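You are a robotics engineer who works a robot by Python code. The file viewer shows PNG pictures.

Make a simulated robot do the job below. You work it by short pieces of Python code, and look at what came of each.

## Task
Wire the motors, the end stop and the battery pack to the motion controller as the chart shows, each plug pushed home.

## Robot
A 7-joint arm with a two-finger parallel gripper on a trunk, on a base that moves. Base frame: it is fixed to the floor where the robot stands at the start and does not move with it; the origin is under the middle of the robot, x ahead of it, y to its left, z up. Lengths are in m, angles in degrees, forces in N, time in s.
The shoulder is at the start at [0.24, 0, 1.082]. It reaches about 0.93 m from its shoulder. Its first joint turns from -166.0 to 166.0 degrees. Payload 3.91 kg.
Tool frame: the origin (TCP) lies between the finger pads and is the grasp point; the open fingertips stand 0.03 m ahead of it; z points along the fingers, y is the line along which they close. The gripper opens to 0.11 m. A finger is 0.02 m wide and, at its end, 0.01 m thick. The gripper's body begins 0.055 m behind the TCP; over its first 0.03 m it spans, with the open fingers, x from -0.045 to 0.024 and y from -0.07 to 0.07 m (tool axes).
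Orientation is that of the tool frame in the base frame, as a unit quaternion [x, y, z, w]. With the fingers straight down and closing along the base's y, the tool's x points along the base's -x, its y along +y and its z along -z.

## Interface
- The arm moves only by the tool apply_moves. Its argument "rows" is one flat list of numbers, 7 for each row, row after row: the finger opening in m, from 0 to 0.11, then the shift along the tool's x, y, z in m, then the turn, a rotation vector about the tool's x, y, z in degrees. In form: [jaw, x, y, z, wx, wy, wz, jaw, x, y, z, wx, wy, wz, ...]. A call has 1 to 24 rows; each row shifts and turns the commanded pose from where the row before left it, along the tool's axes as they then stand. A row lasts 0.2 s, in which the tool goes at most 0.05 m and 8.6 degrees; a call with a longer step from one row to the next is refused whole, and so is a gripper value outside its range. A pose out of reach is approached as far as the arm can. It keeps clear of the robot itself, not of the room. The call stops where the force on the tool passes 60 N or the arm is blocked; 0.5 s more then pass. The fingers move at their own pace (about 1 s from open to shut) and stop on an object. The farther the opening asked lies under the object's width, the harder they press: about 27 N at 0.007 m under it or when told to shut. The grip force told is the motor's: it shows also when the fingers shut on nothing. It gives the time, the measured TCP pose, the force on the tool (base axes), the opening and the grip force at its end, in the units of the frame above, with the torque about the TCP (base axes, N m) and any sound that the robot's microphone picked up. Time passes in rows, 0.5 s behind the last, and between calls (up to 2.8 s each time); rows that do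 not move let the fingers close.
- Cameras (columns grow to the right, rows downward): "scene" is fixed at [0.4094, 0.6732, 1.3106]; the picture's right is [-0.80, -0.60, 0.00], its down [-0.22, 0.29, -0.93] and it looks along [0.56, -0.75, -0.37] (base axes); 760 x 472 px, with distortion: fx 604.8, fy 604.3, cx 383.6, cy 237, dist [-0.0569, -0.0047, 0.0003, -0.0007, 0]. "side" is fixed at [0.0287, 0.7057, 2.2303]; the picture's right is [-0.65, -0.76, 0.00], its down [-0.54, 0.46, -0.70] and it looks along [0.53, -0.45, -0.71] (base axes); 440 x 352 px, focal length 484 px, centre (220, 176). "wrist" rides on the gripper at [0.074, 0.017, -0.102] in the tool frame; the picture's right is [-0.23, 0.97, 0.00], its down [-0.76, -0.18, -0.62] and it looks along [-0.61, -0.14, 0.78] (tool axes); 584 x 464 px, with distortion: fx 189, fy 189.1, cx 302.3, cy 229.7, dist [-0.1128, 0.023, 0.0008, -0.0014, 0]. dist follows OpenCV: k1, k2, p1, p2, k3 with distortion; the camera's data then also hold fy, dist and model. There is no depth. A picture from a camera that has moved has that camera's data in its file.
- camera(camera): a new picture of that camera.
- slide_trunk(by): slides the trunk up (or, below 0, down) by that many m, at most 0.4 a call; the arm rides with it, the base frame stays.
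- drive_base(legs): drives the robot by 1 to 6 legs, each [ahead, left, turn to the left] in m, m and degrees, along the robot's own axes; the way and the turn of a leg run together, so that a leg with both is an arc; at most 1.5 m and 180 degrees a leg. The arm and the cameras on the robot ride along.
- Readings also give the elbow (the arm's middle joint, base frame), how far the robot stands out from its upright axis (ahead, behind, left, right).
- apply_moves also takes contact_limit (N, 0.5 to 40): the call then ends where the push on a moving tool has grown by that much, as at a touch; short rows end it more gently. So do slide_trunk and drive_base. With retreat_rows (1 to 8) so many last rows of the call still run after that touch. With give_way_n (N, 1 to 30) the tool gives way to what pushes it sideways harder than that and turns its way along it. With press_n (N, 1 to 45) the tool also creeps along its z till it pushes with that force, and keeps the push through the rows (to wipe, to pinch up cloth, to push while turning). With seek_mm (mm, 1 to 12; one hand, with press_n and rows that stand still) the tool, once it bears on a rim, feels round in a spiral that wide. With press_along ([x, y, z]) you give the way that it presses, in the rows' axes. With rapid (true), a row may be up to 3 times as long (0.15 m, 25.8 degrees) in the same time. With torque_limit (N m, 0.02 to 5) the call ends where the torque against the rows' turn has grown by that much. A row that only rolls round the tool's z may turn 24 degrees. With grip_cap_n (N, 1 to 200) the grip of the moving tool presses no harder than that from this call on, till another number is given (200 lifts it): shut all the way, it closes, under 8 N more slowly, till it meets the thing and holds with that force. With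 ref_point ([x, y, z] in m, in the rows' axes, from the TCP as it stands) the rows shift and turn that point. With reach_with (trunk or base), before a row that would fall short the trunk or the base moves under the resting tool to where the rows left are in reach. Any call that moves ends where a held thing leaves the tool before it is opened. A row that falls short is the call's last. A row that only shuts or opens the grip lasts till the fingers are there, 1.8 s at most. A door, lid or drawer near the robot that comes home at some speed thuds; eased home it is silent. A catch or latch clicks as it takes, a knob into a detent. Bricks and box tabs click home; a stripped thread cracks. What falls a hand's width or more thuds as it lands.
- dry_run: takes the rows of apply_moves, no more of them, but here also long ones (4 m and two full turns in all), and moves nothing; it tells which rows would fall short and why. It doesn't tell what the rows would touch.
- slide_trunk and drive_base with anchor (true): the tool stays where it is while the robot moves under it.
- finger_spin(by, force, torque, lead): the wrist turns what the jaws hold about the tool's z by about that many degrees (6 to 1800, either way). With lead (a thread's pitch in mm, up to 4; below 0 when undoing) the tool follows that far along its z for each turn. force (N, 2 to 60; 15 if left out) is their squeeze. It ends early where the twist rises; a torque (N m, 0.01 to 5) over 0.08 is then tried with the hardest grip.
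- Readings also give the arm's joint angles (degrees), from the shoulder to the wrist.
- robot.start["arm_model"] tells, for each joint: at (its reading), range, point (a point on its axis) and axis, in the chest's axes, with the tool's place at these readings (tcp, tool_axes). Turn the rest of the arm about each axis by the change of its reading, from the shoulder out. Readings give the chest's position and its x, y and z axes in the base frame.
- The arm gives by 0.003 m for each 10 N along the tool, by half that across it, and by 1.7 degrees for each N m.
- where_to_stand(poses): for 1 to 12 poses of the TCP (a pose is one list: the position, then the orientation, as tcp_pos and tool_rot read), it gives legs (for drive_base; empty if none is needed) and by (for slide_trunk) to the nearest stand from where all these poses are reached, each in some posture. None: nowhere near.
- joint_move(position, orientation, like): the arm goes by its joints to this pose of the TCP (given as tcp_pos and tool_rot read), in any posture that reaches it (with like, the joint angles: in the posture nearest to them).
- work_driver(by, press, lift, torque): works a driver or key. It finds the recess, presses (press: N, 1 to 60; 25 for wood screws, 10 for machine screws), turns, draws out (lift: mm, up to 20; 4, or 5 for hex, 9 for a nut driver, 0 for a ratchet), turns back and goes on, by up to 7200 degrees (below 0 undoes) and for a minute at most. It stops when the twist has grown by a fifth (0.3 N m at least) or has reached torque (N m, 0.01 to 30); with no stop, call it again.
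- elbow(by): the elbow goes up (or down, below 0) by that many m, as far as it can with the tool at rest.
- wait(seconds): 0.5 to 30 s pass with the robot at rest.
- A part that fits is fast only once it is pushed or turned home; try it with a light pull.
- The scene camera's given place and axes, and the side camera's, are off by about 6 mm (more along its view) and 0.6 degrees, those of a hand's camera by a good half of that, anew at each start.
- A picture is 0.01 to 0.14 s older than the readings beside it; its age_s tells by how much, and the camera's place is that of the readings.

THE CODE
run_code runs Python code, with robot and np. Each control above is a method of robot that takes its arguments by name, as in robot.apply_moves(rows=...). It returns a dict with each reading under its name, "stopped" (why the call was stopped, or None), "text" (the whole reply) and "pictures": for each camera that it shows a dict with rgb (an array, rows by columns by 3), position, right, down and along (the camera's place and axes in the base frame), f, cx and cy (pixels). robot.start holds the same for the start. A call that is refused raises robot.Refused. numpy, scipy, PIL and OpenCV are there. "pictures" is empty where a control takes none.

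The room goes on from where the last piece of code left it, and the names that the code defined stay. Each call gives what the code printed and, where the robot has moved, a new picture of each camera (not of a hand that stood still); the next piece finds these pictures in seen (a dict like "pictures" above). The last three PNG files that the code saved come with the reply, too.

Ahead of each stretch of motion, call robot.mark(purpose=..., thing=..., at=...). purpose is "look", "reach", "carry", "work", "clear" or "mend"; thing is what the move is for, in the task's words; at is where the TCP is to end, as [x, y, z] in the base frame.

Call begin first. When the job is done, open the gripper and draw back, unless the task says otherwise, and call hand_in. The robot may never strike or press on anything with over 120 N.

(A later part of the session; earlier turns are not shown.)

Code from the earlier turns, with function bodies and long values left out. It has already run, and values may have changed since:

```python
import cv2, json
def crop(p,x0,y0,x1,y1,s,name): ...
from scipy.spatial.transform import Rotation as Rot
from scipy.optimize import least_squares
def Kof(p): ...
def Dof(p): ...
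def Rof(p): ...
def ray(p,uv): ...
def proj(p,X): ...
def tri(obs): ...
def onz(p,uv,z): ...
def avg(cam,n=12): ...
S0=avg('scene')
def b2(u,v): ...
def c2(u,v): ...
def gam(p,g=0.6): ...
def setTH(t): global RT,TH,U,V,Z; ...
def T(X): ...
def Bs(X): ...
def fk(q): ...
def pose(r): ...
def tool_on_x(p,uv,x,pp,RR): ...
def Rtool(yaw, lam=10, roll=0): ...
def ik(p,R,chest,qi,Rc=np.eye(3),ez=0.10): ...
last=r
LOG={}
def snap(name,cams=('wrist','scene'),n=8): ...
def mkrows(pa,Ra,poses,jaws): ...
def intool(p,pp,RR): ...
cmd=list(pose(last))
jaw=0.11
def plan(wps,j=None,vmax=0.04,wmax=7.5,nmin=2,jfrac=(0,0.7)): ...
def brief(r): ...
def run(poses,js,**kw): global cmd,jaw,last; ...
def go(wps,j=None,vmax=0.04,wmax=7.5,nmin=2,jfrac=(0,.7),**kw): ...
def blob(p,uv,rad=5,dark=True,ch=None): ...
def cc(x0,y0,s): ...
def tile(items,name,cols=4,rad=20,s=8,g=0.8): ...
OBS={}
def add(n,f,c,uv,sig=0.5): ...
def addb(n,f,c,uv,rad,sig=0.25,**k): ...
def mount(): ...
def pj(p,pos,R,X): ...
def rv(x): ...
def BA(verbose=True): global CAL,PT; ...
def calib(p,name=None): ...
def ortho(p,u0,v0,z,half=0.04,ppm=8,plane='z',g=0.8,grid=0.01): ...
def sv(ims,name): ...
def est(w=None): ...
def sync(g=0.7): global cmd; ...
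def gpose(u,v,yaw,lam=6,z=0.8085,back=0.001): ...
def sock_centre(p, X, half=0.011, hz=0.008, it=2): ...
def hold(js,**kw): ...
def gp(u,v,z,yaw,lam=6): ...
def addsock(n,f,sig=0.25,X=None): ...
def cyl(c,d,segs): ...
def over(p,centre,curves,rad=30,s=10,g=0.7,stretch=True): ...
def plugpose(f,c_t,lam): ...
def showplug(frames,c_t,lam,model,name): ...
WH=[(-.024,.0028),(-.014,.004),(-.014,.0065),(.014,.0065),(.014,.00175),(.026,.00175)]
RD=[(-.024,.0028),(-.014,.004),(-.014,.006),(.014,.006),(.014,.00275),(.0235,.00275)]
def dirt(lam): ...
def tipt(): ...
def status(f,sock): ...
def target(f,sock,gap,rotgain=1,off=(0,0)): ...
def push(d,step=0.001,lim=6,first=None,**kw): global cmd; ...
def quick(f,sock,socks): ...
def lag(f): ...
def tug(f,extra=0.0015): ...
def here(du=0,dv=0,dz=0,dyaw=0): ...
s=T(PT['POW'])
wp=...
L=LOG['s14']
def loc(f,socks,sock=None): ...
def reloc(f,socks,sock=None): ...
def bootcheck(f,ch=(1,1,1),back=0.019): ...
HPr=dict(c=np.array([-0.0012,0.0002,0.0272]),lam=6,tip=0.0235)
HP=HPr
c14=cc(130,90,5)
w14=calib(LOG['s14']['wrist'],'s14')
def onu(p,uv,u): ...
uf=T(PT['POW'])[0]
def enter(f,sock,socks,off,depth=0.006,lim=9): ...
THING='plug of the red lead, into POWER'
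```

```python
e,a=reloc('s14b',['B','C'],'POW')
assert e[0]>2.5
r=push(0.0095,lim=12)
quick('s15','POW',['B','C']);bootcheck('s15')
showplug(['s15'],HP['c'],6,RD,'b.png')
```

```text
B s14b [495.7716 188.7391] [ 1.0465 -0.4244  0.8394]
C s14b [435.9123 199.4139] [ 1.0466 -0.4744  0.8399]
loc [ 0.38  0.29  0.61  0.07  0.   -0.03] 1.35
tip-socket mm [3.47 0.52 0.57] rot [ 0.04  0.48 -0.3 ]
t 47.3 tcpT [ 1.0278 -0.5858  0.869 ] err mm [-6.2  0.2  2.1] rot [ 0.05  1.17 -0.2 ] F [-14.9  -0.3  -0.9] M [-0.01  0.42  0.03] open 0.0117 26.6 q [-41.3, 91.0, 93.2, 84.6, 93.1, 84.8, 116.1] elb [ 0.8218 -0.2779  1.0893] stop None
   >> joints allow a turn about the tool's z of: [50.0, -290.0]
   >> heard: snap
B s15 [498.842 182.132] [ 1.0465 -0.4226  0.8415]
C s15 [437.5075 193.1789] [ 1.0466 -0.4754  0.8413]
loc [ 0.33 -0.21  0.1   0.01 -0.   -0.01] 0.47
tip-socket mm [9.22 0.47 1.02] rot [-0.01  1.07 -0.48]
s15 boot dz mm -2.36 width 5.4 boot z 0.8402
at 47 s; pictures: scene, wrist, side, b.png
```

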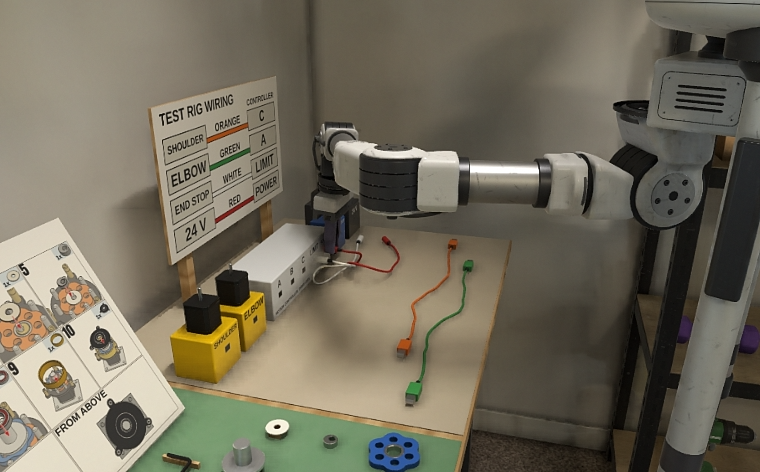

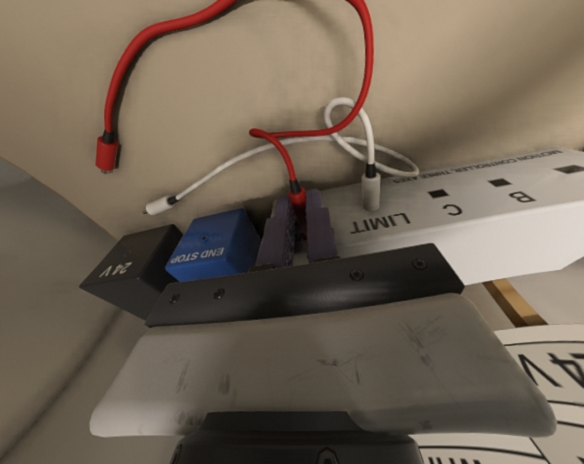

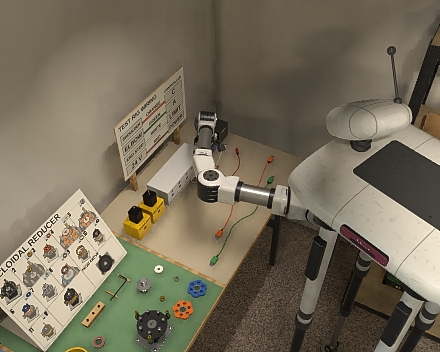

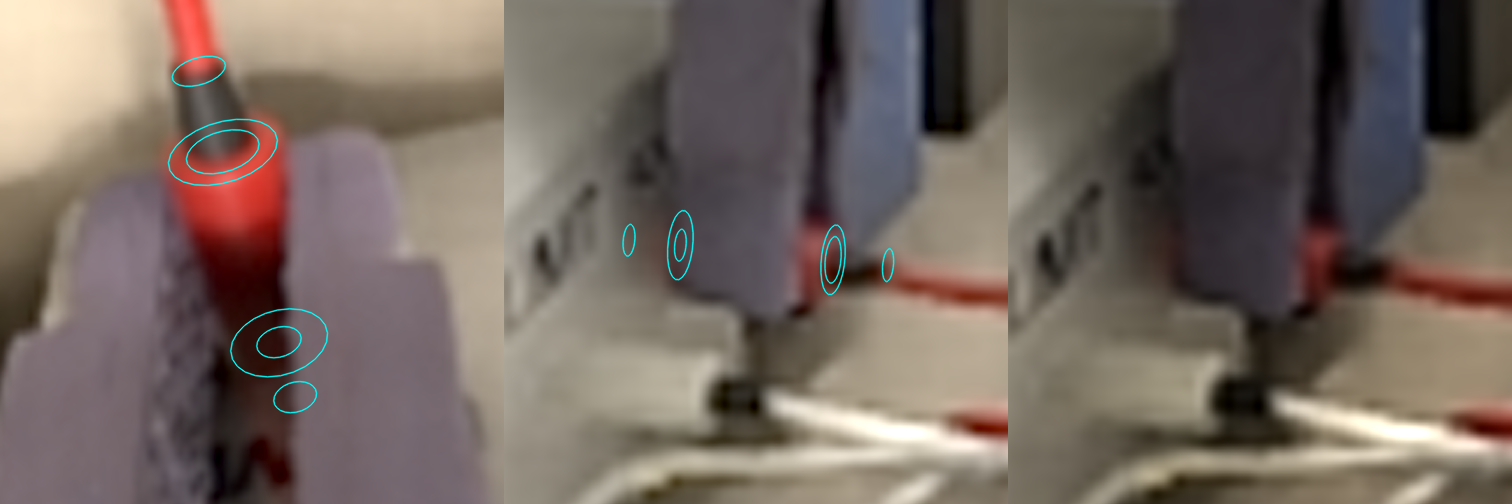

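```python
r=tug('s15',0.0003)
quick('s16','POW',['B','C'])
def box(c,d,L0,L1,w,h,roll=0):
    d=d/np.linalg.norm(d);a=np.cross(d,Z);a/=np.linalg.norm(a);b=np.cross(a,d)
    if roll: Q=rv(d*roll);a=Q@a;b=Q@b
    ring=lambda s:np.array([c+s*d+i*w/2*a+j*h/2*b for i,j in((1,1),(1,-1),(-1,-1),(-1,1),(1,1))])
    A,B=ring(L0),ring(L1);return [A,B]+[np.array([A[i],B[i]]) for i in range(4)]
def RJ(c,d): return box(c,d,-.014,.014,.016,.012)+box(c,d,.014,.026,.012,.008)+cyl(c,d,[(-.024,.003),(-.014,.0042)])
Sc=calib(S0)
sv([[over(calib(LOG[f]['wrist'],f),PT[k],RJ(PT[k],V),42,6) for f in('s12','s1')]+[over(Sc,PT[k],RJ(PT[k],V),21,12)] for k in('oL','gL')],'b.png')
w12=calib(LOG['s12']['wrist'],'s12')
print('shaft top',T(tri([(Sc,b2(283,338)),(w12,(75.5,386.5))])[0]),'motor top', T(onu(Sc,cc(160,270,9)(722,112),1.062)))
t=T(PT['oR']);print(t)
g=gpose(t[0],t[1],-90,6,0.8082,0.0015)
wp=[here(-0.008,0,0.03),gp(0.92,-0.66,0.885,-45),gp(t[0]+.004,t[1]+0.008,0.848,-86),(g[0]+Z*0.016,g[1]),g]
print(robot.dry_run(rows=mkrows(*cmd,wp,[.04]*5))['text'])
```

```text
back 0.005599997407781599
t 48.6 tcpT [ 1.0274 -0.5858  0.8687] err mm [-1.1  0.3  1.8] rot [ 0.12  0.34 -0.08] F [-1.4 -2.6 -0.8] M [-0.07  0.07 -0.03] open 0.0117 27.1 q [-41.7, 91.1, 93.2, 85.6, 93.7, 84.3, 115.4] elb [ 0.8183 -0.2756  1.0941] stop None
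   >> mean force: [-0.26, -2.63, 0.05]
   >> joints allow a turn about the tool's z of: [50.0, -290.0]
meanF [-1.1852 -2.3621  0.05  ]
B s16 [499.229  182.5276] [ 1.0465 -0.4202  0.8377]
C s16 [437.714  193.4848] [ 1.0466 -0.474   0.8378]
loc [ 0.98  0.    0.53  0.05 -0.01 -0.09] 2.7
tip-socket mm [9.26 0.45 0.78] rot [-0.04  0.25 -0.4 ]
shaft top [ 1.0817 -0.2741  0.934 ] motor top [ 1.062  -0.2639  0.9091]
[ 0.8074 -0.7624  0.8079]
every row is in reach
at 49 s; pictures: scene, wrist, side, b.png
```

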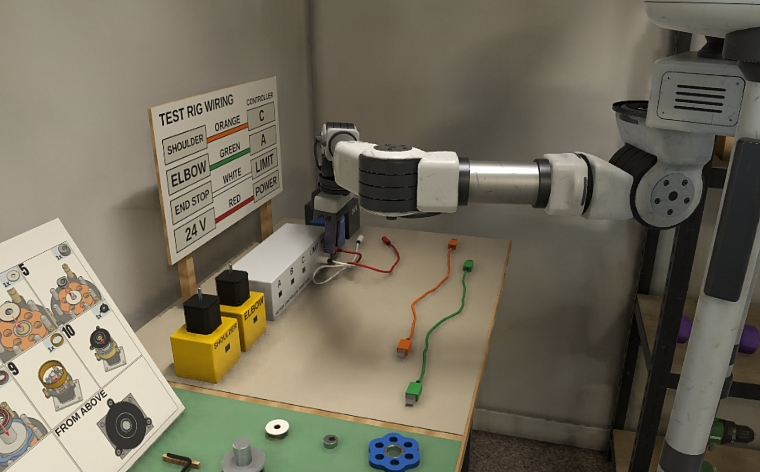

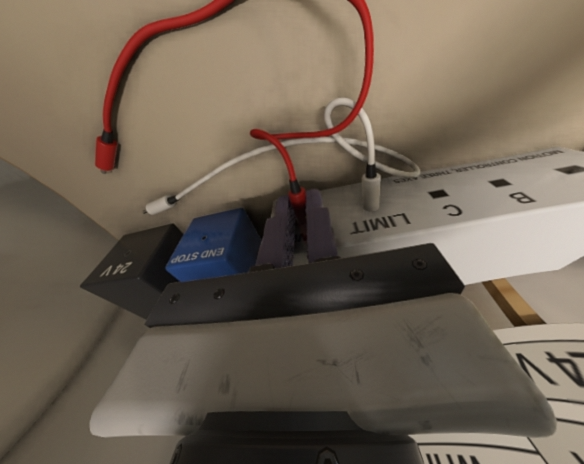

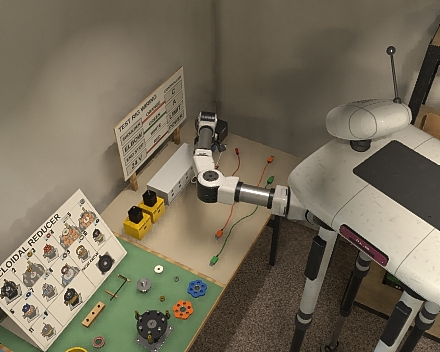

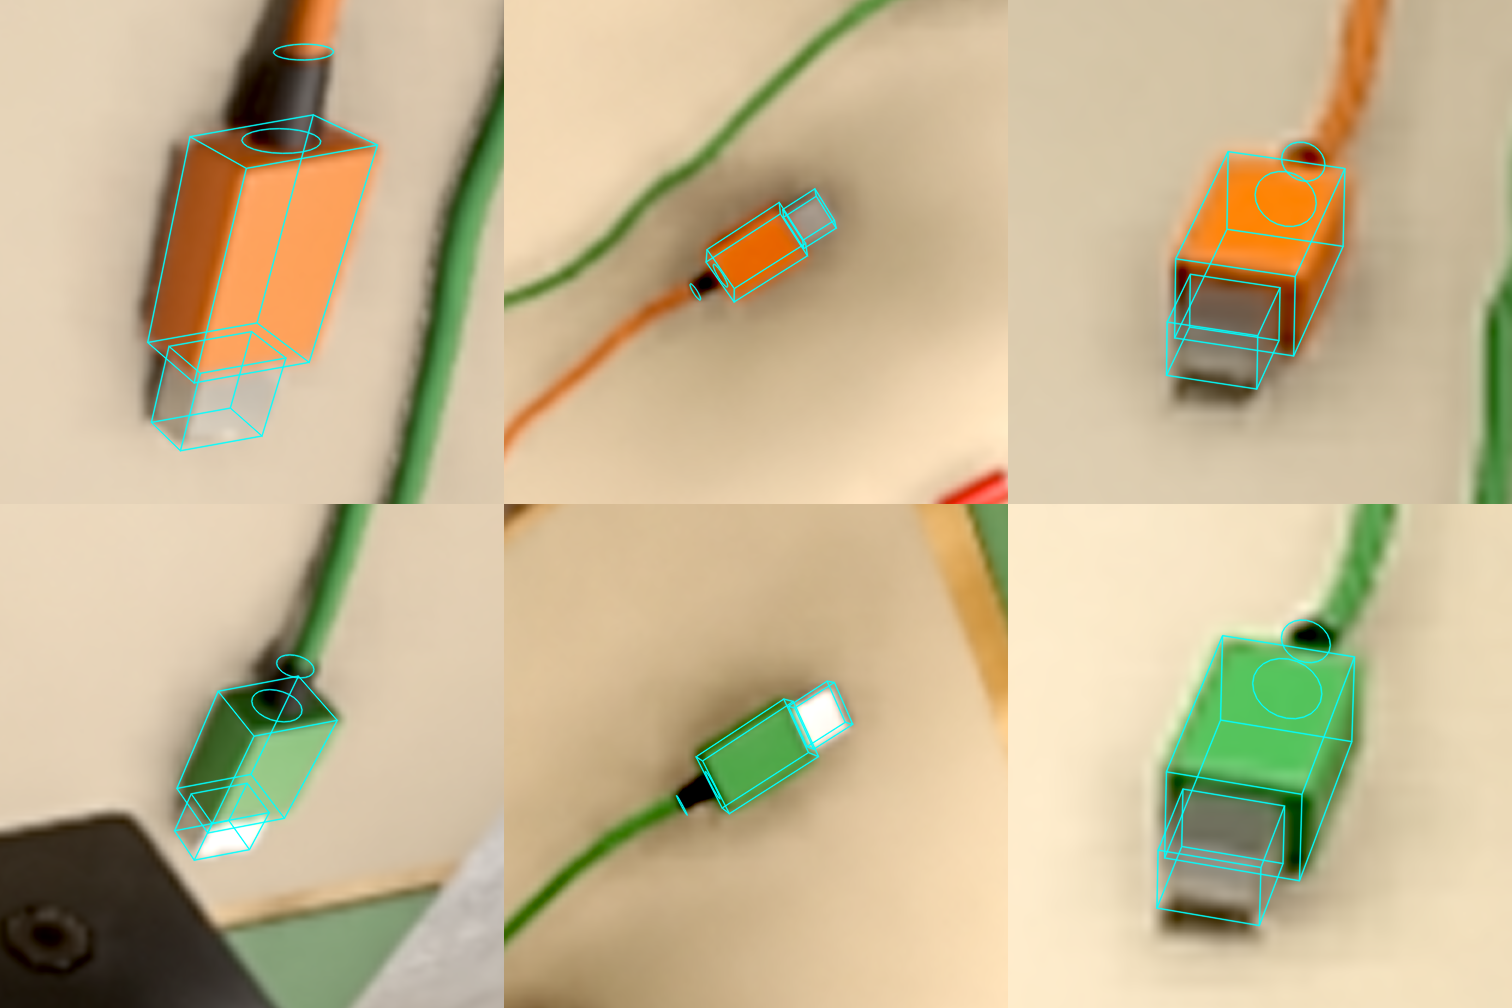

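```python
q_=here(-0.0017,-0.0004);r=run([q_]*4,[jaw]*4);print(T(r['mean force']))
e,a=quick('s17','POW',['B','C'])
assert e[0]>8.7
robot.mark(purpose='clear',thing='plug of the red lead',at=here(-0.006,0,0.03)[0].tolist())
hold([0.034])
robot.mark(purpose='reach',thing='plug of the orange lead',at=g[0].tolist())
r=go([here(-0.006,0,0.03)]+wp[1:4],j=0.038,vmax=0.03,wmax=7.5,jfrac=(0.3,1))
L=snap('s18',('wrist','scene','side'));sync(0.5)
wc=calib(L['wrist'])
sv([[over(wc,PT['oR'],RJ(PT['oR'],-V),36,7),over(calib(L['scene']),PT['LIM']-U*.01,cyl(PT['LIM']-U*0.014,U,WH)+cyl(PT['POW']-U*0.014,U,RD),21,12),over(calib(L['scene']),PT['LIM']-U*.01,[],21,12,1.5)]],'a.png')
```

```text
t 49.5 tcpT [ 1.0282 -0.5854  0.8679] err mm [1.5 1.1 1. ] rot [-0.21 -0.18 -0.07] F [ 3.9 -4.5  1.8] M [-0.14 -0.11 -0.13] open 0.0117 26.5 q [-42.0, 91.1, 93.3, 86.2, 94.2, 83.9, 115.1] elb [ 0.8219 -0.2745  1.092 ] stop None
   >> mean force: [5.16, -3.14, 1.18]
   >> joints allow a turn about the tool's z of: [50.0, -290.0]
[ 3.692  -4.7806  1.18  ]
B s17 [499.6335 182.8249] [ 1.0465 -0.4213  0.8378]
C s17 [437.8999 193.7361] [ 1.0466 -0.4749  0.8378]
loc [ 0.54  0.23  0.81  0.1   0.01 -0.04] 2.42
tip-socket mm [9.4  0.66 0.74] rot [-0.24 -0.21 -0.42]
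t 50.7 tcpT [ 1.0283 -0.5854  0.8679] err mm [1.6 1.1 1. ] rot [-0.21 -0.19 -0.19] F [ 0.3  0.4 -0.2] M [-0.01 -0.03 -0.05] open 0.0335 0.1 q [-41.9, 91.1, 93.3, 86.1, 94.1, 83.9, 115.2] elb [ 0.8221 -0.2768  1.0902] stop None
   >> mean force: [0.33, -0.37, 0.37]
   >> joints allow a turn about the tool's z of: [50.0, -290.0]
t 54.2 tcpT [ 0.8081 -0.7591  0.8497] err mm [ 0.7 -0.9 -0.4] rot [ 0.28 -0.17  0.13] F [-0.3  0.3  0.4] M [-0.04 -0.01 -0.01] open 0.0376 0.0 q [-25.4, 87.9, 93.8, 104.3, 94.0, 81.2, 170.0] elb [ 0.8323 -0.3772  1.074 ] stop None
   >> joints allow a turn about the tool's z of: [0.0, -350.0]
sync mm [ 0.33 -1.14 -0.83] deg [ 0.27 -0.09  0.15]
at 54 s; pictures: scene, wrist, side, a.png
```

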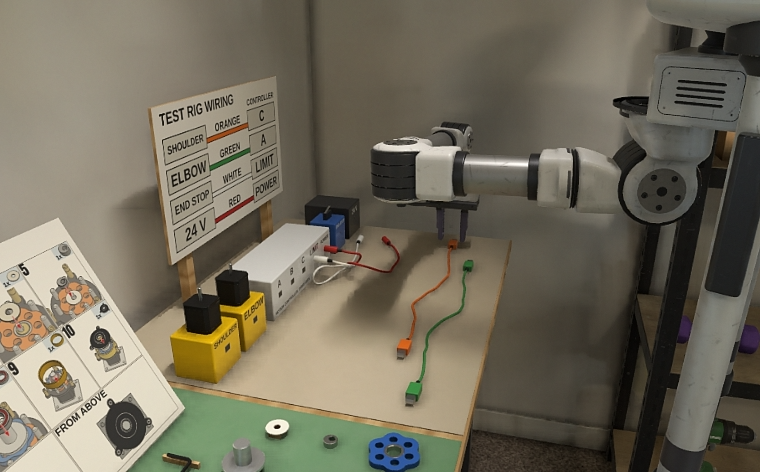

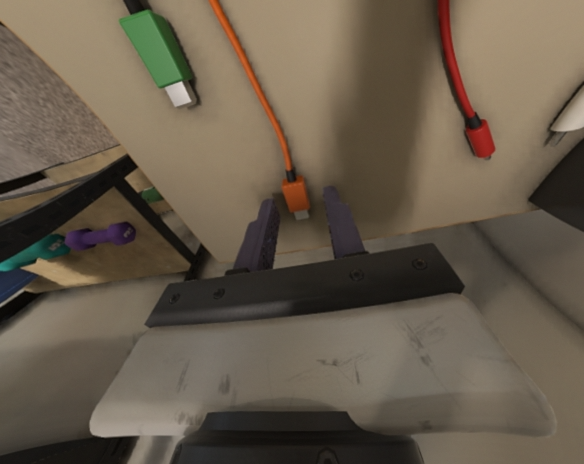

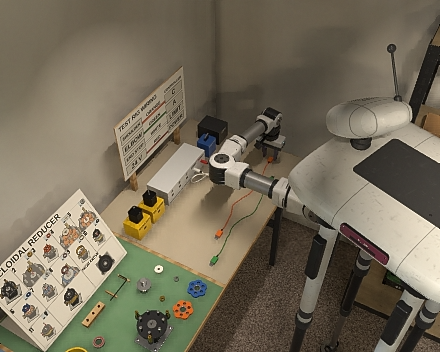

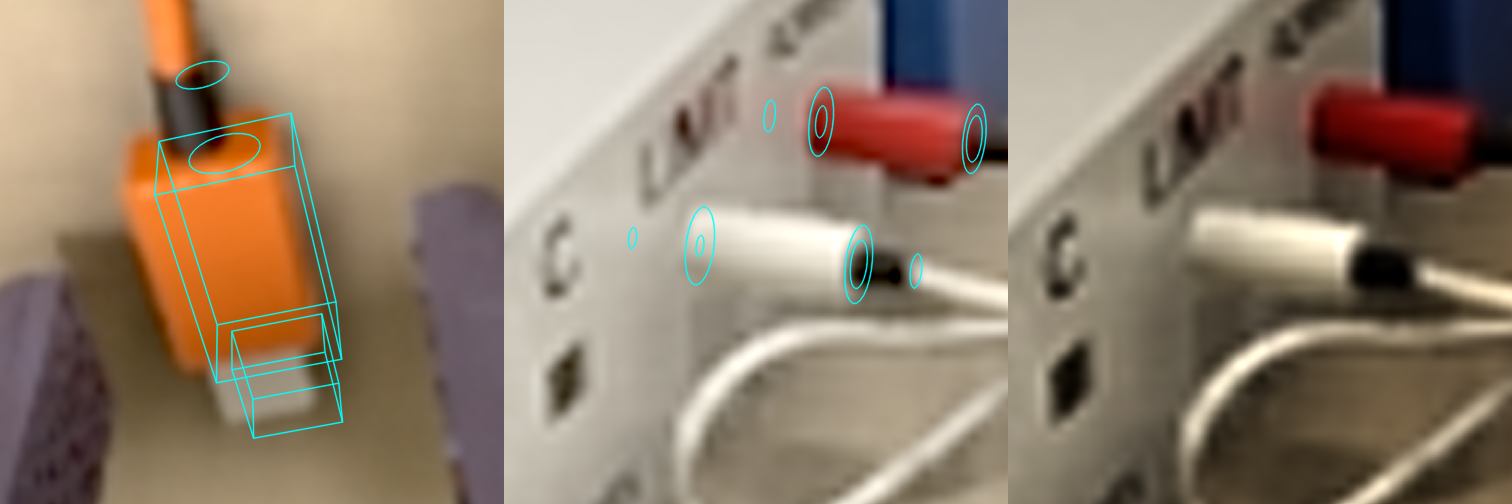

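```python
from scipy.optimize import minimize
def cmask(p,col):
    im=p['rgbf']+3;r_,g_,b_=im[...,0],im[...,1],im[...,2]
    if col=='o': return np.clip(((r_-b_)/(r_+b_)-0.28)/0.25,0,1)*np.clip(((r_-g_)/(r_+g_)-0.13)/0.1,0,1)
    if col=='g': return np.clip(((g_-r_)/(r_+g_)+0.0)/0.15,0,1)
    if col=='r': return np.clip(((r_-g_)/(r_+g_)-0.2)/0.25,0,1)
def hull(p,curves,x0,y0,n,s):
    q=(proj(p,np.vstack(curves))-[x0,y0])*s;h=cv2.convexHull(np.round(q*16).astype(np.int32))
    m=np.zeros((n,n),np.uint8);cv2.fillConvexPoly(m,h,255,cv2.LINE_AA,4);return m/255.
def ydir(yaw): return Bs([np.cos(np.radians(yaw)),np.sin(np.radians(yaw)),0])
def fitplug(p,col,X,yaw,model,z=0.8079,rad=45,s=6):
    uv=proj(p,X)[0];x0,y0=uv-rad;n=2*rad*s
    m=cv2.warpAffine(cmask(p,col).astype(np.float32),np.array([[s,0,-x0*s],[0,s,-y0*s]]),(n,n),flags=cv2.INTER_LINEAR);t=T(X)
    def cost(x):
        c=Bs([t[0]+x[0]*1e-3,t[1]+x[1]*1e-3,z]);d=ydir(yaw+x[2])
        body=box(c,d,-.014,.014,.016,.012) if model=='RJ' else cyl(c,d,[(-.014,.006),(.014,.006)])
        h=hull(p,body,x0,y0,n,s)*(1-hull(p,cyl(c,d,[(-.024,.003),(-.014,.0039)]),x0,y0,n,s))
        return ((h-m)**2).sum()
    s_=minimize(cost,np.zeros(3),method='Nelder-Mead',options=dict(initial_simplex=np.r_[np.zeros((1,3)),np.diag([3,3,6.])],xatol=.02,fatol=1))
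    x=s_.x;out=np.array([t[0]+x[0]*1e-3,t[1]+x[1]*1e-3,z]);print('fit',col,out,round(yaw+x[2],1));return out,yaw+x[2]
o_,y_=fitplug(wc,'o',PT['oR'],-90,'RJ')
fitplug(wc,'g',PT['gR'],-90,'RJ',rad=70,s=4)
print(T(wc['tool'][0]),T(cmd[0]),T(L['p']))
d_=T(cmd[0]-wc['tool'][0])
g=gpose(o_[0]+d_[0],o_[1]+d_[1],max(y_,-90),6,0.8082,0.001)
assert abs(y_+90)<4 and np.linalg.norm(o_-T(PT['oR']))<0.007
r=go([g],vmax=0.005,contact_limit=4)
if not r['stopped']: hold([0.0])
L=snap('s19')
HP=dict(c=np.array([-0.001,0.0002,0.0265]),lam=6,tip=0.026)
showplug(['s19'],HP['c'],6,RJ,'b.png')
```

```text
fit o [ 0.8046 -0.7597  0.8079] -89.0
fit g [ 0.755  -0.6514  0.8079] -91.5
[ 0.8074 -0.7596  0.8488] [ 0.8076 -0.7588  0.8496] [ 0.8081 -0.7591  0.8497]
t 55.7 tcpT [ 0.8046 -0.7529  0.8349] err mm [-0.   2.3  0.8] rot [ 0.02 -0.16  0.02] F [-0.1 -0.4 -0.1] M [-0.   -0.01 -0.01] open 0.0376 0.0 q [-26.2, 86.9, 95.4, 105.5, 95.8, 79.8, 168.4] elb [ 0.8308 -0.3744  1.0688] stop None
   >> joints allow a turn about the tool's z of: [0.0, -350.0]
t 56.4 tcpT [ 0.8045 -0.7528  0.8349] err mm [-0.1  2.3  0.8] rot [ 0.02 -0.16  0.02] F [ 0.1 -1.3  0.3] M [ 0.01 -0.03  0.01] open 0.017 27.2 q [-26.1, 86.9, 95.4, 105.5, 95.8, 79.8, 168.4] elb [ 0.8308 -0.3744  1.0688] stop None
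   >> mean force: [0.15, -0.22, 0.37]
   >> joints allow a turn about the tool's z of: [0.0, -350.0]
at 56 s; pictures: scene, wrist, side, b.png
```

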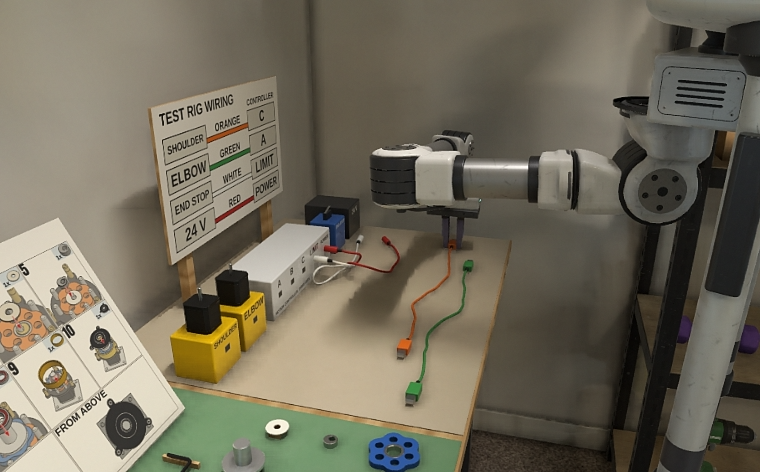

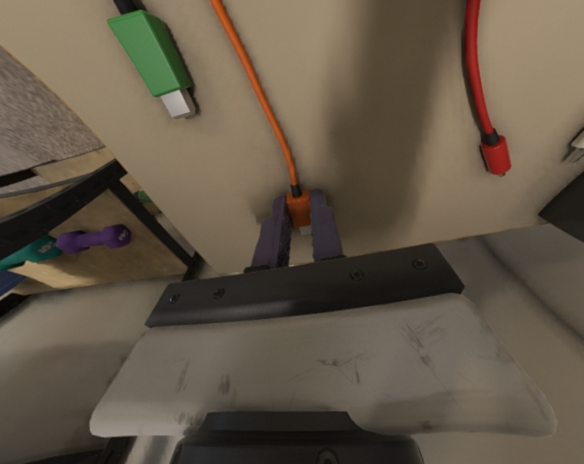

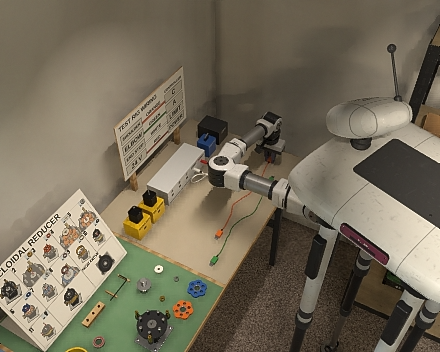

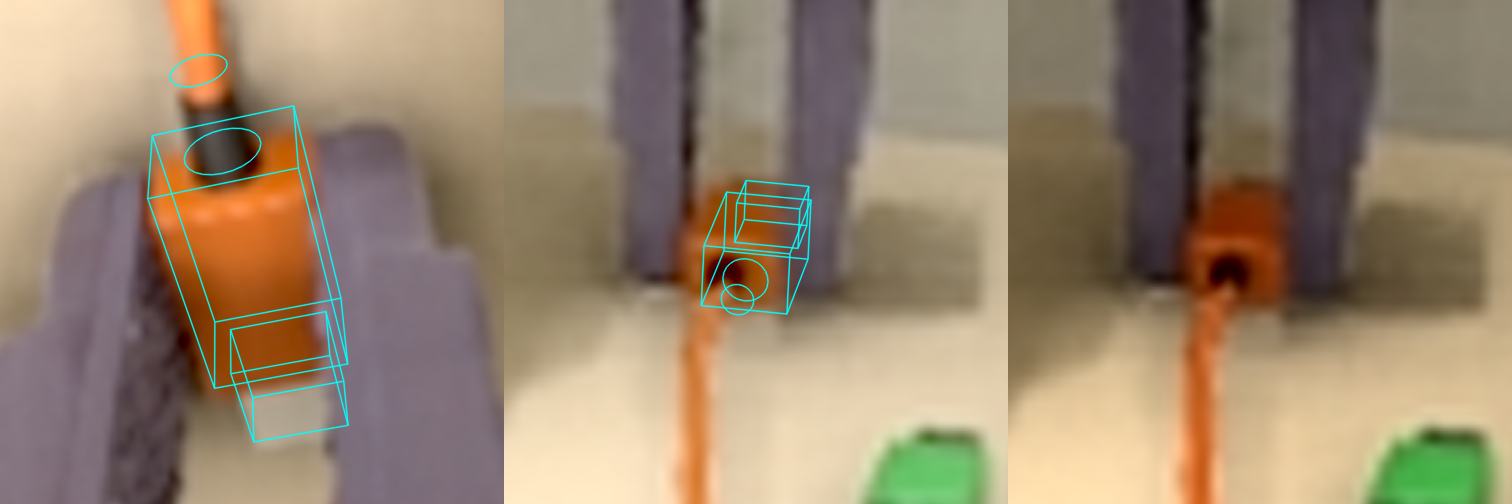

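```python
HP=dict(c=np.array([-0.0032,0.0002,0.0268]),lam=6,tip=0.025)
def RJ(c,d): return box(c,d,-.0135,.0135,.017,.012)+box(c,d,.0135,.025,.012,.008)+cyl(c,d,[(-.023,.003),(-.0135,.0042)])
s=T(PT['C'])
wp=[gp(0.807,-0.745,0.84,-84),gp(0.85,-0.60,0.875,-45),gp(0.92,-0.485,0.875,-10),gp(0.985,s[1]+0.002,0.855,0),gp(s[0]-0.028-0.012,s[1],s[2]+0.001,0)]
robot.mark(purpose='carry',thing='plug of the orange lead, to socket C',at=wp[-1][0].tolist())
r=go(wp,vmax=0.025,wmax=7)
quick('s20','C',['A','B']);L=LOG['s20'];bootcheck('s20',(1,0,0))
crop(gam(L['wrist'],.7),130,90,440,290,5,'a.png')
showplug(['s19','s20'],HP['c'],6,RJ,'b.png')
```

```text
t 60.7 tcpT [ 1.0045 -0.4743  0.8677] err mm [0.6 0.4 0.1] rot [ 0.15 -0.09  0.12] F [-0.2  0.5 -0.2] M [-0.02 -0.06  0.  ] open 0.017 27.0 q [-58.9, 92.6, 93.0, 99.4, 93.5, 83.7, 118.4] elb [ 0.7766 -0.178   1.0903] stop None
   >> joints allow a turn about the tool's z of: [50.0, -300.0]
A s20 [424.365  216.9891] [ 1.0465 -0.3687  0.8399]
B s20 [366.9761 227.1923] [ 1.0465 -0.422   0.84  ]
loc [ 0.31 -0.02  0.32  0.03 -0.01 -0.02] 0.41
tip-socket mm [-11.17  -0.2    1.23] rot [ 0.14 -0.14  0.08]
s20 boot dz mm -0.57 width 7.0 boot z 0.8413
at 61 s; pictures: scene, wrist, side, a.png, b.png
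```

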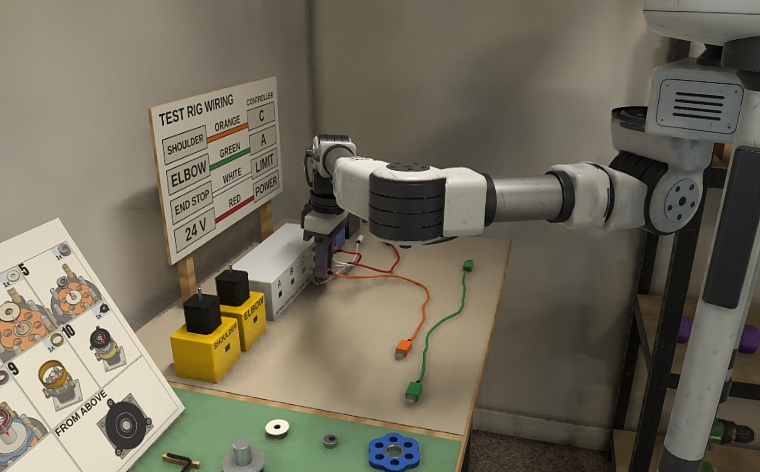

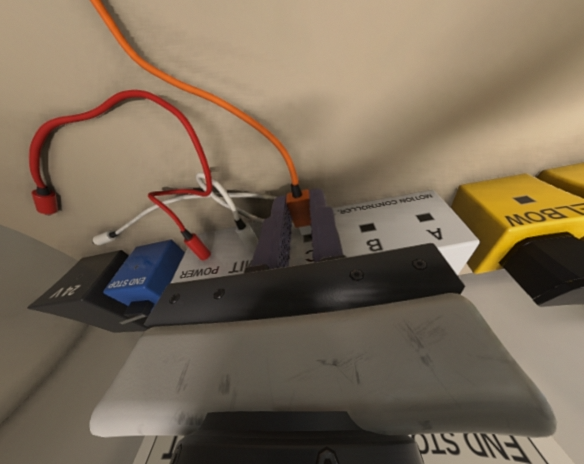

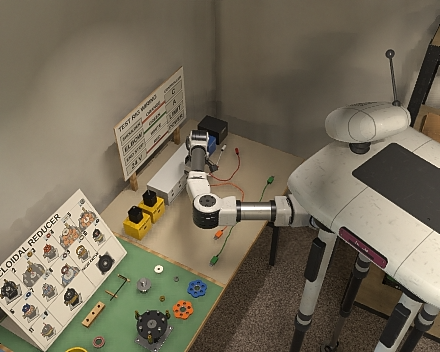

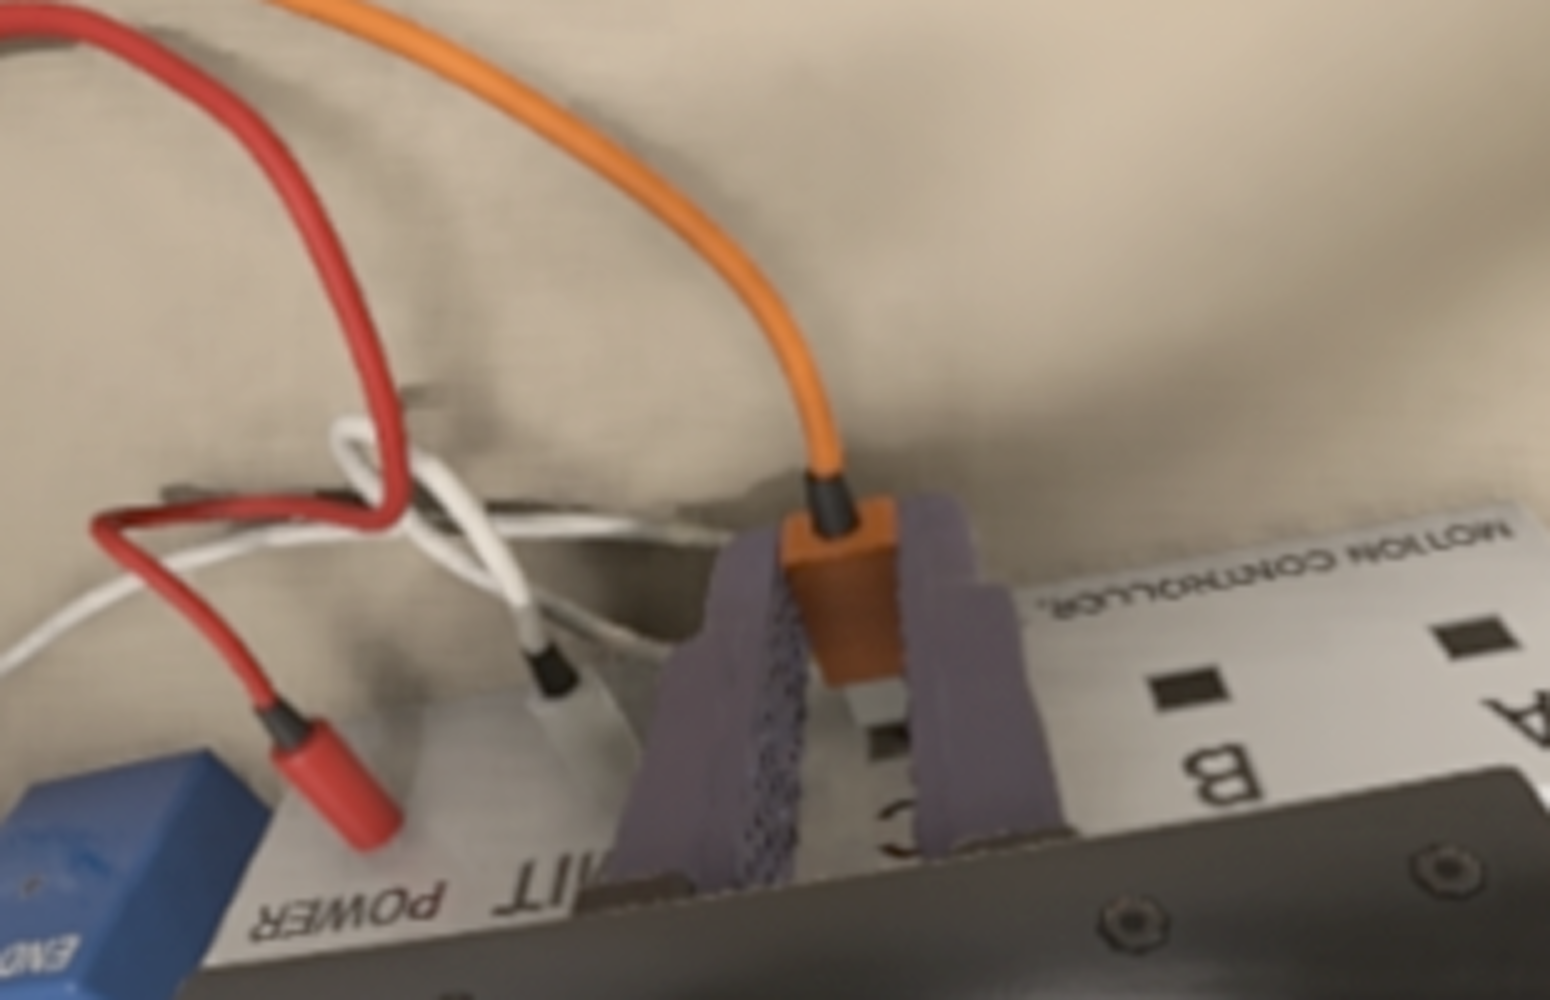

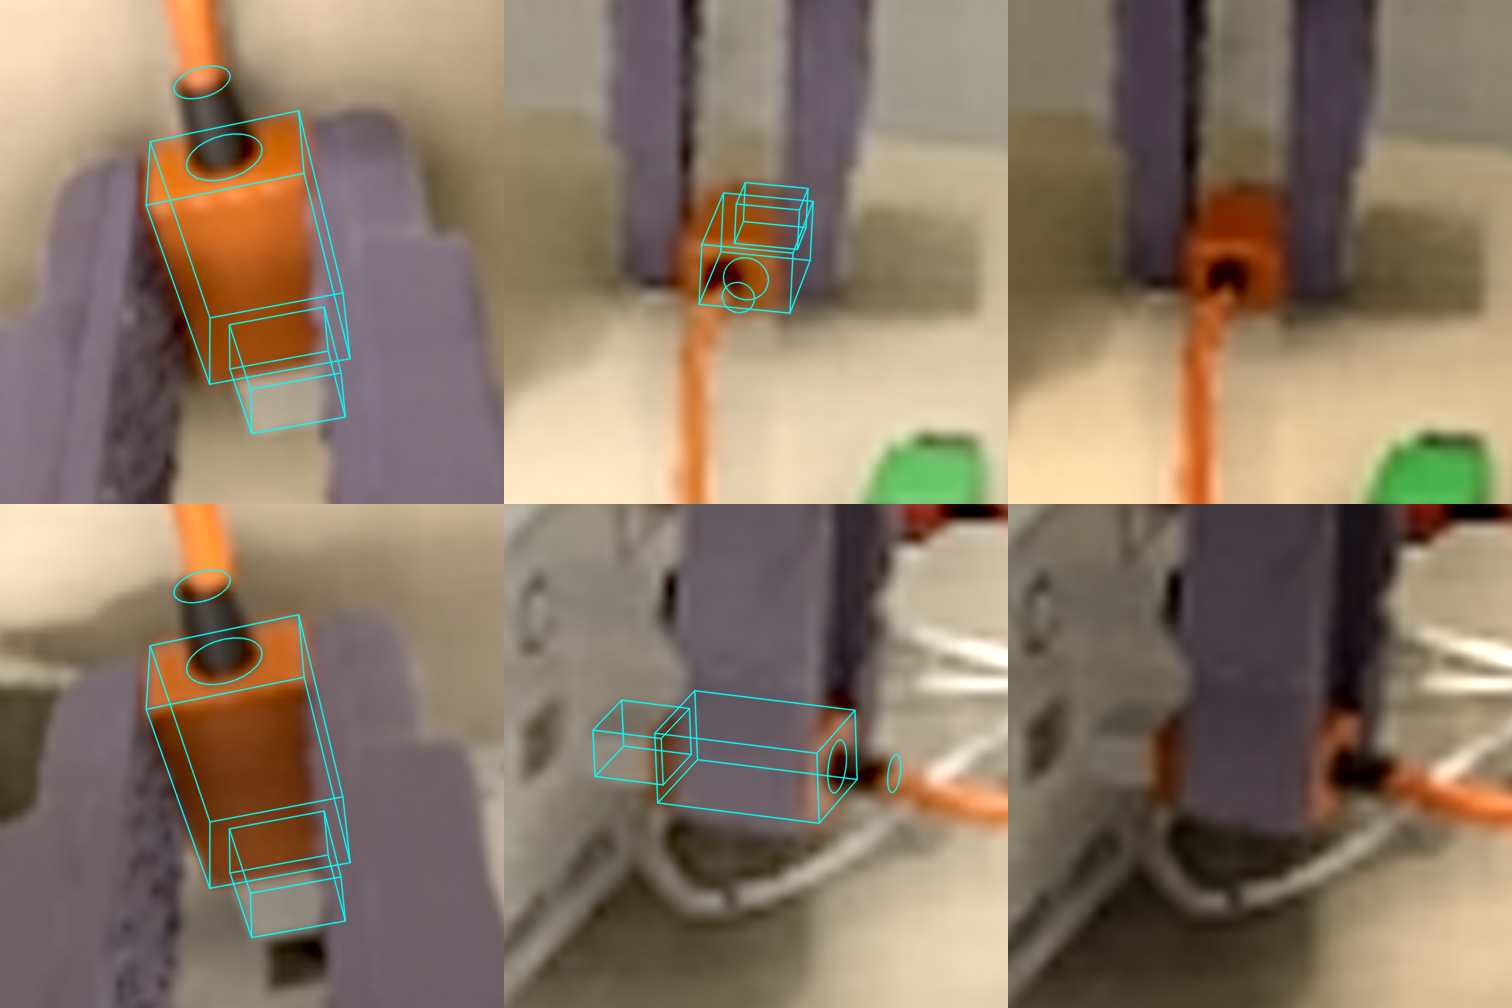

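```python
THING='plug of the orange lead, into socket C'
r,e=enter('s20','C',['A','B'],(0.35,0.5))
if e[0]>3 and not r['stopped']:
    r=push((11.5-e[0])*1e-3+0.0035,lim=13)
    quick('s21','C',['A','B']);bootcheck('s21',(1,0,0))
    showplug(['s20b','s21'],HP['c'],6,RJ,'b.png')
else: showplug(['s20a','s20b'],HP['c'],6,RJ,'b.png')
```

```text
tip-socket mm [-11.17  -0.2    1.23] rot [ 0.14 -0.14  0.08]
t 61.7 tcpT [ 1.0102 -0.4732  0.8683] err mm [-0.8  0.9  1.3] rot [0.26 0.24 0.09] F [ 0.6 -0.3 -0.3] M [ 0.01 -0.   -0.01] open 0.017 26.8 q [-58.3, 92.5, 93.0, 97.6, 92.9, 83.9, 119.7] elb [ 0.7777 -0.1827  1.0913] stop None
   >> joints allow a turn about the tool's z of: [50.0, -290.0]
A s20a [424.9366 212.6514] [ 1.0465 -0.3697  0.8397]
B s20a [365.8097 223.0229] [ 1.0465 -0.423   0.8396]
loc [ 0.15  0.41  0.26  0.01 -0.01  0.  ] 0.69
tip-socket mm [-5.37  0.89  1.02] rot [0.07 0.34 0.02]
s20a boot dz mm -1.38 width 7.3 boot z 0.8407
tip-socket mm [-5.37  0.89  1.02] rot [0.07 0.34 0.02]
t 64.0 tcpT [ 1.0187 -0.4734  0.8676] err mm [-3.7  1.2  1.1] rot [0.17 0.37 0.08] F [-6.6 -0.5 -0.9] M [ 0.    0.17 -0.01] open 0.0168 26.3 q [-57.2, 92.4, 93.0, 95.1, 92.5, 84.0, 121.4] elb [ 0.7844 -0.1859  1.0908] stop None
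   >> joints allow a turn about the tool's z of: [50.0, -290.0]
A s20b [428.3552 204.7717] [ 1.0465 -0.3687  0.8404]
B s20b [366.9203 215.685 ] [ 1.0465 -0.4216  0.8403]
loc [ 0.59 -0.3   0.22  0.   -0.02 -0.03] 0.94
tip-socket mm [3.87 0.38 0.27] rot [-0.04  0.55 -0.11]
s20b boot dz mm -1.36 width 5.9 boot z 0.8401
t 67.1 tcpT [ 1.0259 -0.4742  0.8678] err mm [-7.7  0.3  1.3] rot [-0.19  0.91 -0.18] F [-3.2 -0.4  1.6] M [0.03 0.12 0.  ] open 0.0168 26.9 q [-56.7, 92.2, 92.9, 93.4, 91.9, 84.0, 122.6] elb [ 0.7852 -0.19    1.0872] stop stopped in row 12: the force on the tool changed by as much as was asked; the commanded pose now lies on the row's line, as far along as the tool got
   >> joints allow a turn about the tool's z of: [50.0, -300.0]
   >> heard: snap
   >> stopped in row 12: the force on the tool changed by as much as was asked; the commanded pose now lies on the row's line, as far along as the tool got
A s21 [429.9958 199.0225] [ 1.0465 -0.3683  0.8392]
B s21 [366.7666 210.2182] [ 1.0465 -0.4221  0.8392]
loc [ 0.26  0.51  0.36  0.03 -0.01 -0.02] 0.96
tip-socket mm [9.68 0.33 0.69] rot [-0.32  1.05 -0.24]
s21 boot dz mm -1.86 width 7.0 boot z 0.8404
at 67 s; pictures: scene, wrist, side, b.png
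```

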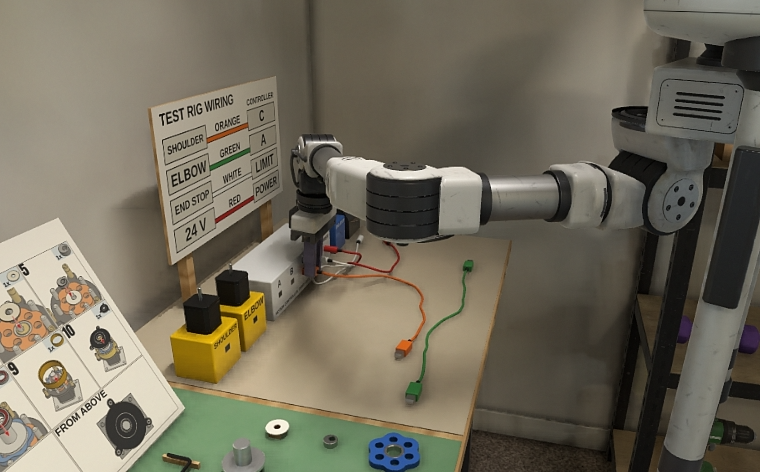

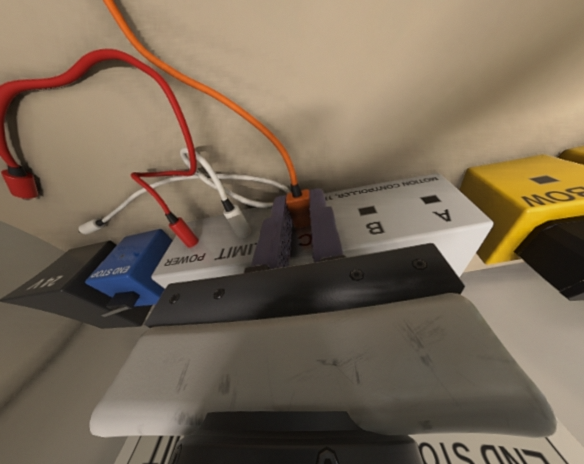

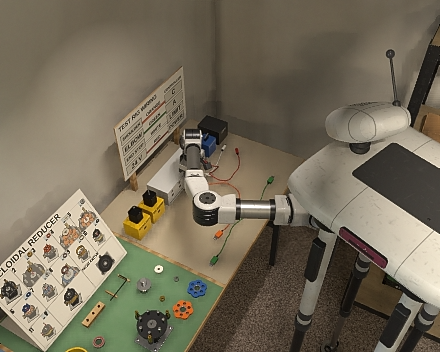

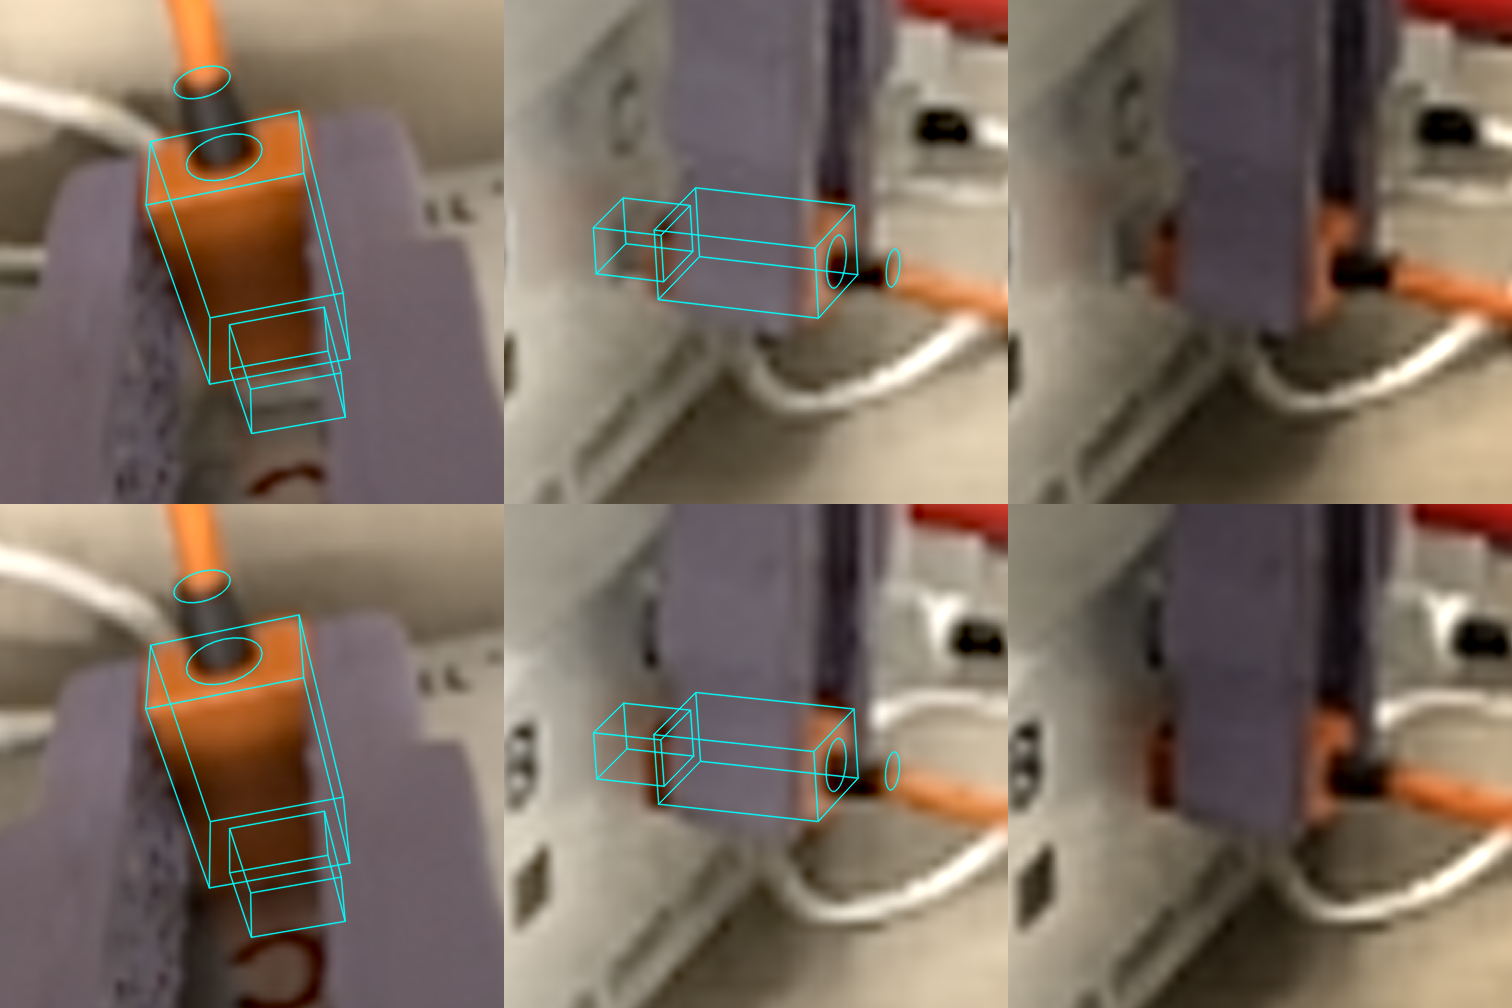

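```python
cmd=[cmd[0]-Bs([0,0.0003,0.0013]),rv(-Bs([-0.19,0.91,-0.18]))@cmd[1]]
def run(poses,js,**kw):
    global last,cmd,jaw
    for i in range(0,len(poses),24):
        ps=poses[i:i+24];c0=tuple(cmd)
        r=robot.apply_moves(rows=mkrows(cmd[0],cmd[1],ps,js[i:i+24]),**kw);last=r
        cmd=list(ps[-1]);jaw=js[i:i+24][-1];brief(r)
        if r['stopped']:
            p=pose(r)[0];best=None;al=[c0]+list(ps)
            for a,b in zip(al[:-1],al[1:]):
                d=b[0]-a[0];l=np.clip((p-a[0])@d/(d@d+1e-15),0,1);q=a[0]+l*d
                if best is None or np.linalg.norm(q-p)<best[0]: best=(np.linalg.norm(q-p),q,b[1] if l>.5 else a[1])
            cmd=[best[1],best[2]] if "row's line" in r['stopped'] else list(pose(r));break
    return r
def tug(d):
    p,R=cmd;poses=[(p-U*d*s,R) for s in (0.4,0.8,1,1,1)]
    r=run(poses,[jaw]*len(poses));print('meanF',T(r['mean force']));return r
tug(0.0024)
quick('s22','C',['A','B']);LOG['s22']['side']=avg('side')
sc=calib(LOG['s22']['scene']);sd=calib(LOG['s22']['side'])
o1,y1=fitplug(sc,'o',PT['oL'],85,'RJ',rad=12,s=16);o2,y2=fitplug(sd,'o',PT['oL'],85,'RJ',rad=7,s=24)
sv([[over(p,Bs(o1),RJ(Bs(o1),ydir(y1)),21,12) for p in(sc,sd)]+[over(sc,Bs(o1),[],21,12,1)]],'a.png')
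```

```text
t 68.2 tcpT [ 1.0258 -0.4743  0.8681] err mm [2.3 0.2 1.6] rot [-0.06 -0.28 -0.15] F [ 3.2 -2.4  1.8] M [-0.07 -0.08  0.  ] open 0.0168 26.9 q [-57.2, 92.3, 93.1, 94.7, 93.0, 83.2, 121.8] elb [ 0.7813 -0.1889  1.0893] stop None
   >> mean force: [3.84, -0.74, 1.86]
   >> joints allow a turn about the tool's z of: [50.0, -290.0]
meanF [ 3.3198 -2.067   1.86  ]
A s22 [429.8881 199.0448] [ 1.0465 -0.369   0.8381]
B s22 [366.7574 210.3564] [ 1.0465 -0.4223  0.8383]
loc [-0.04  0.54  0.47  0.05  0.01  0.  ] 1.01
tip-socket mm [9.98 0.54 0.37] rot [-0.21 -0.16 -0.21]
fit o [ 0.808  -0.3176  0.8079] 87.6
fit o [ 0.8076 -0.3092  0.8079] 89.7
at 68 s; pictures: scene, wrist, side, a.png
```

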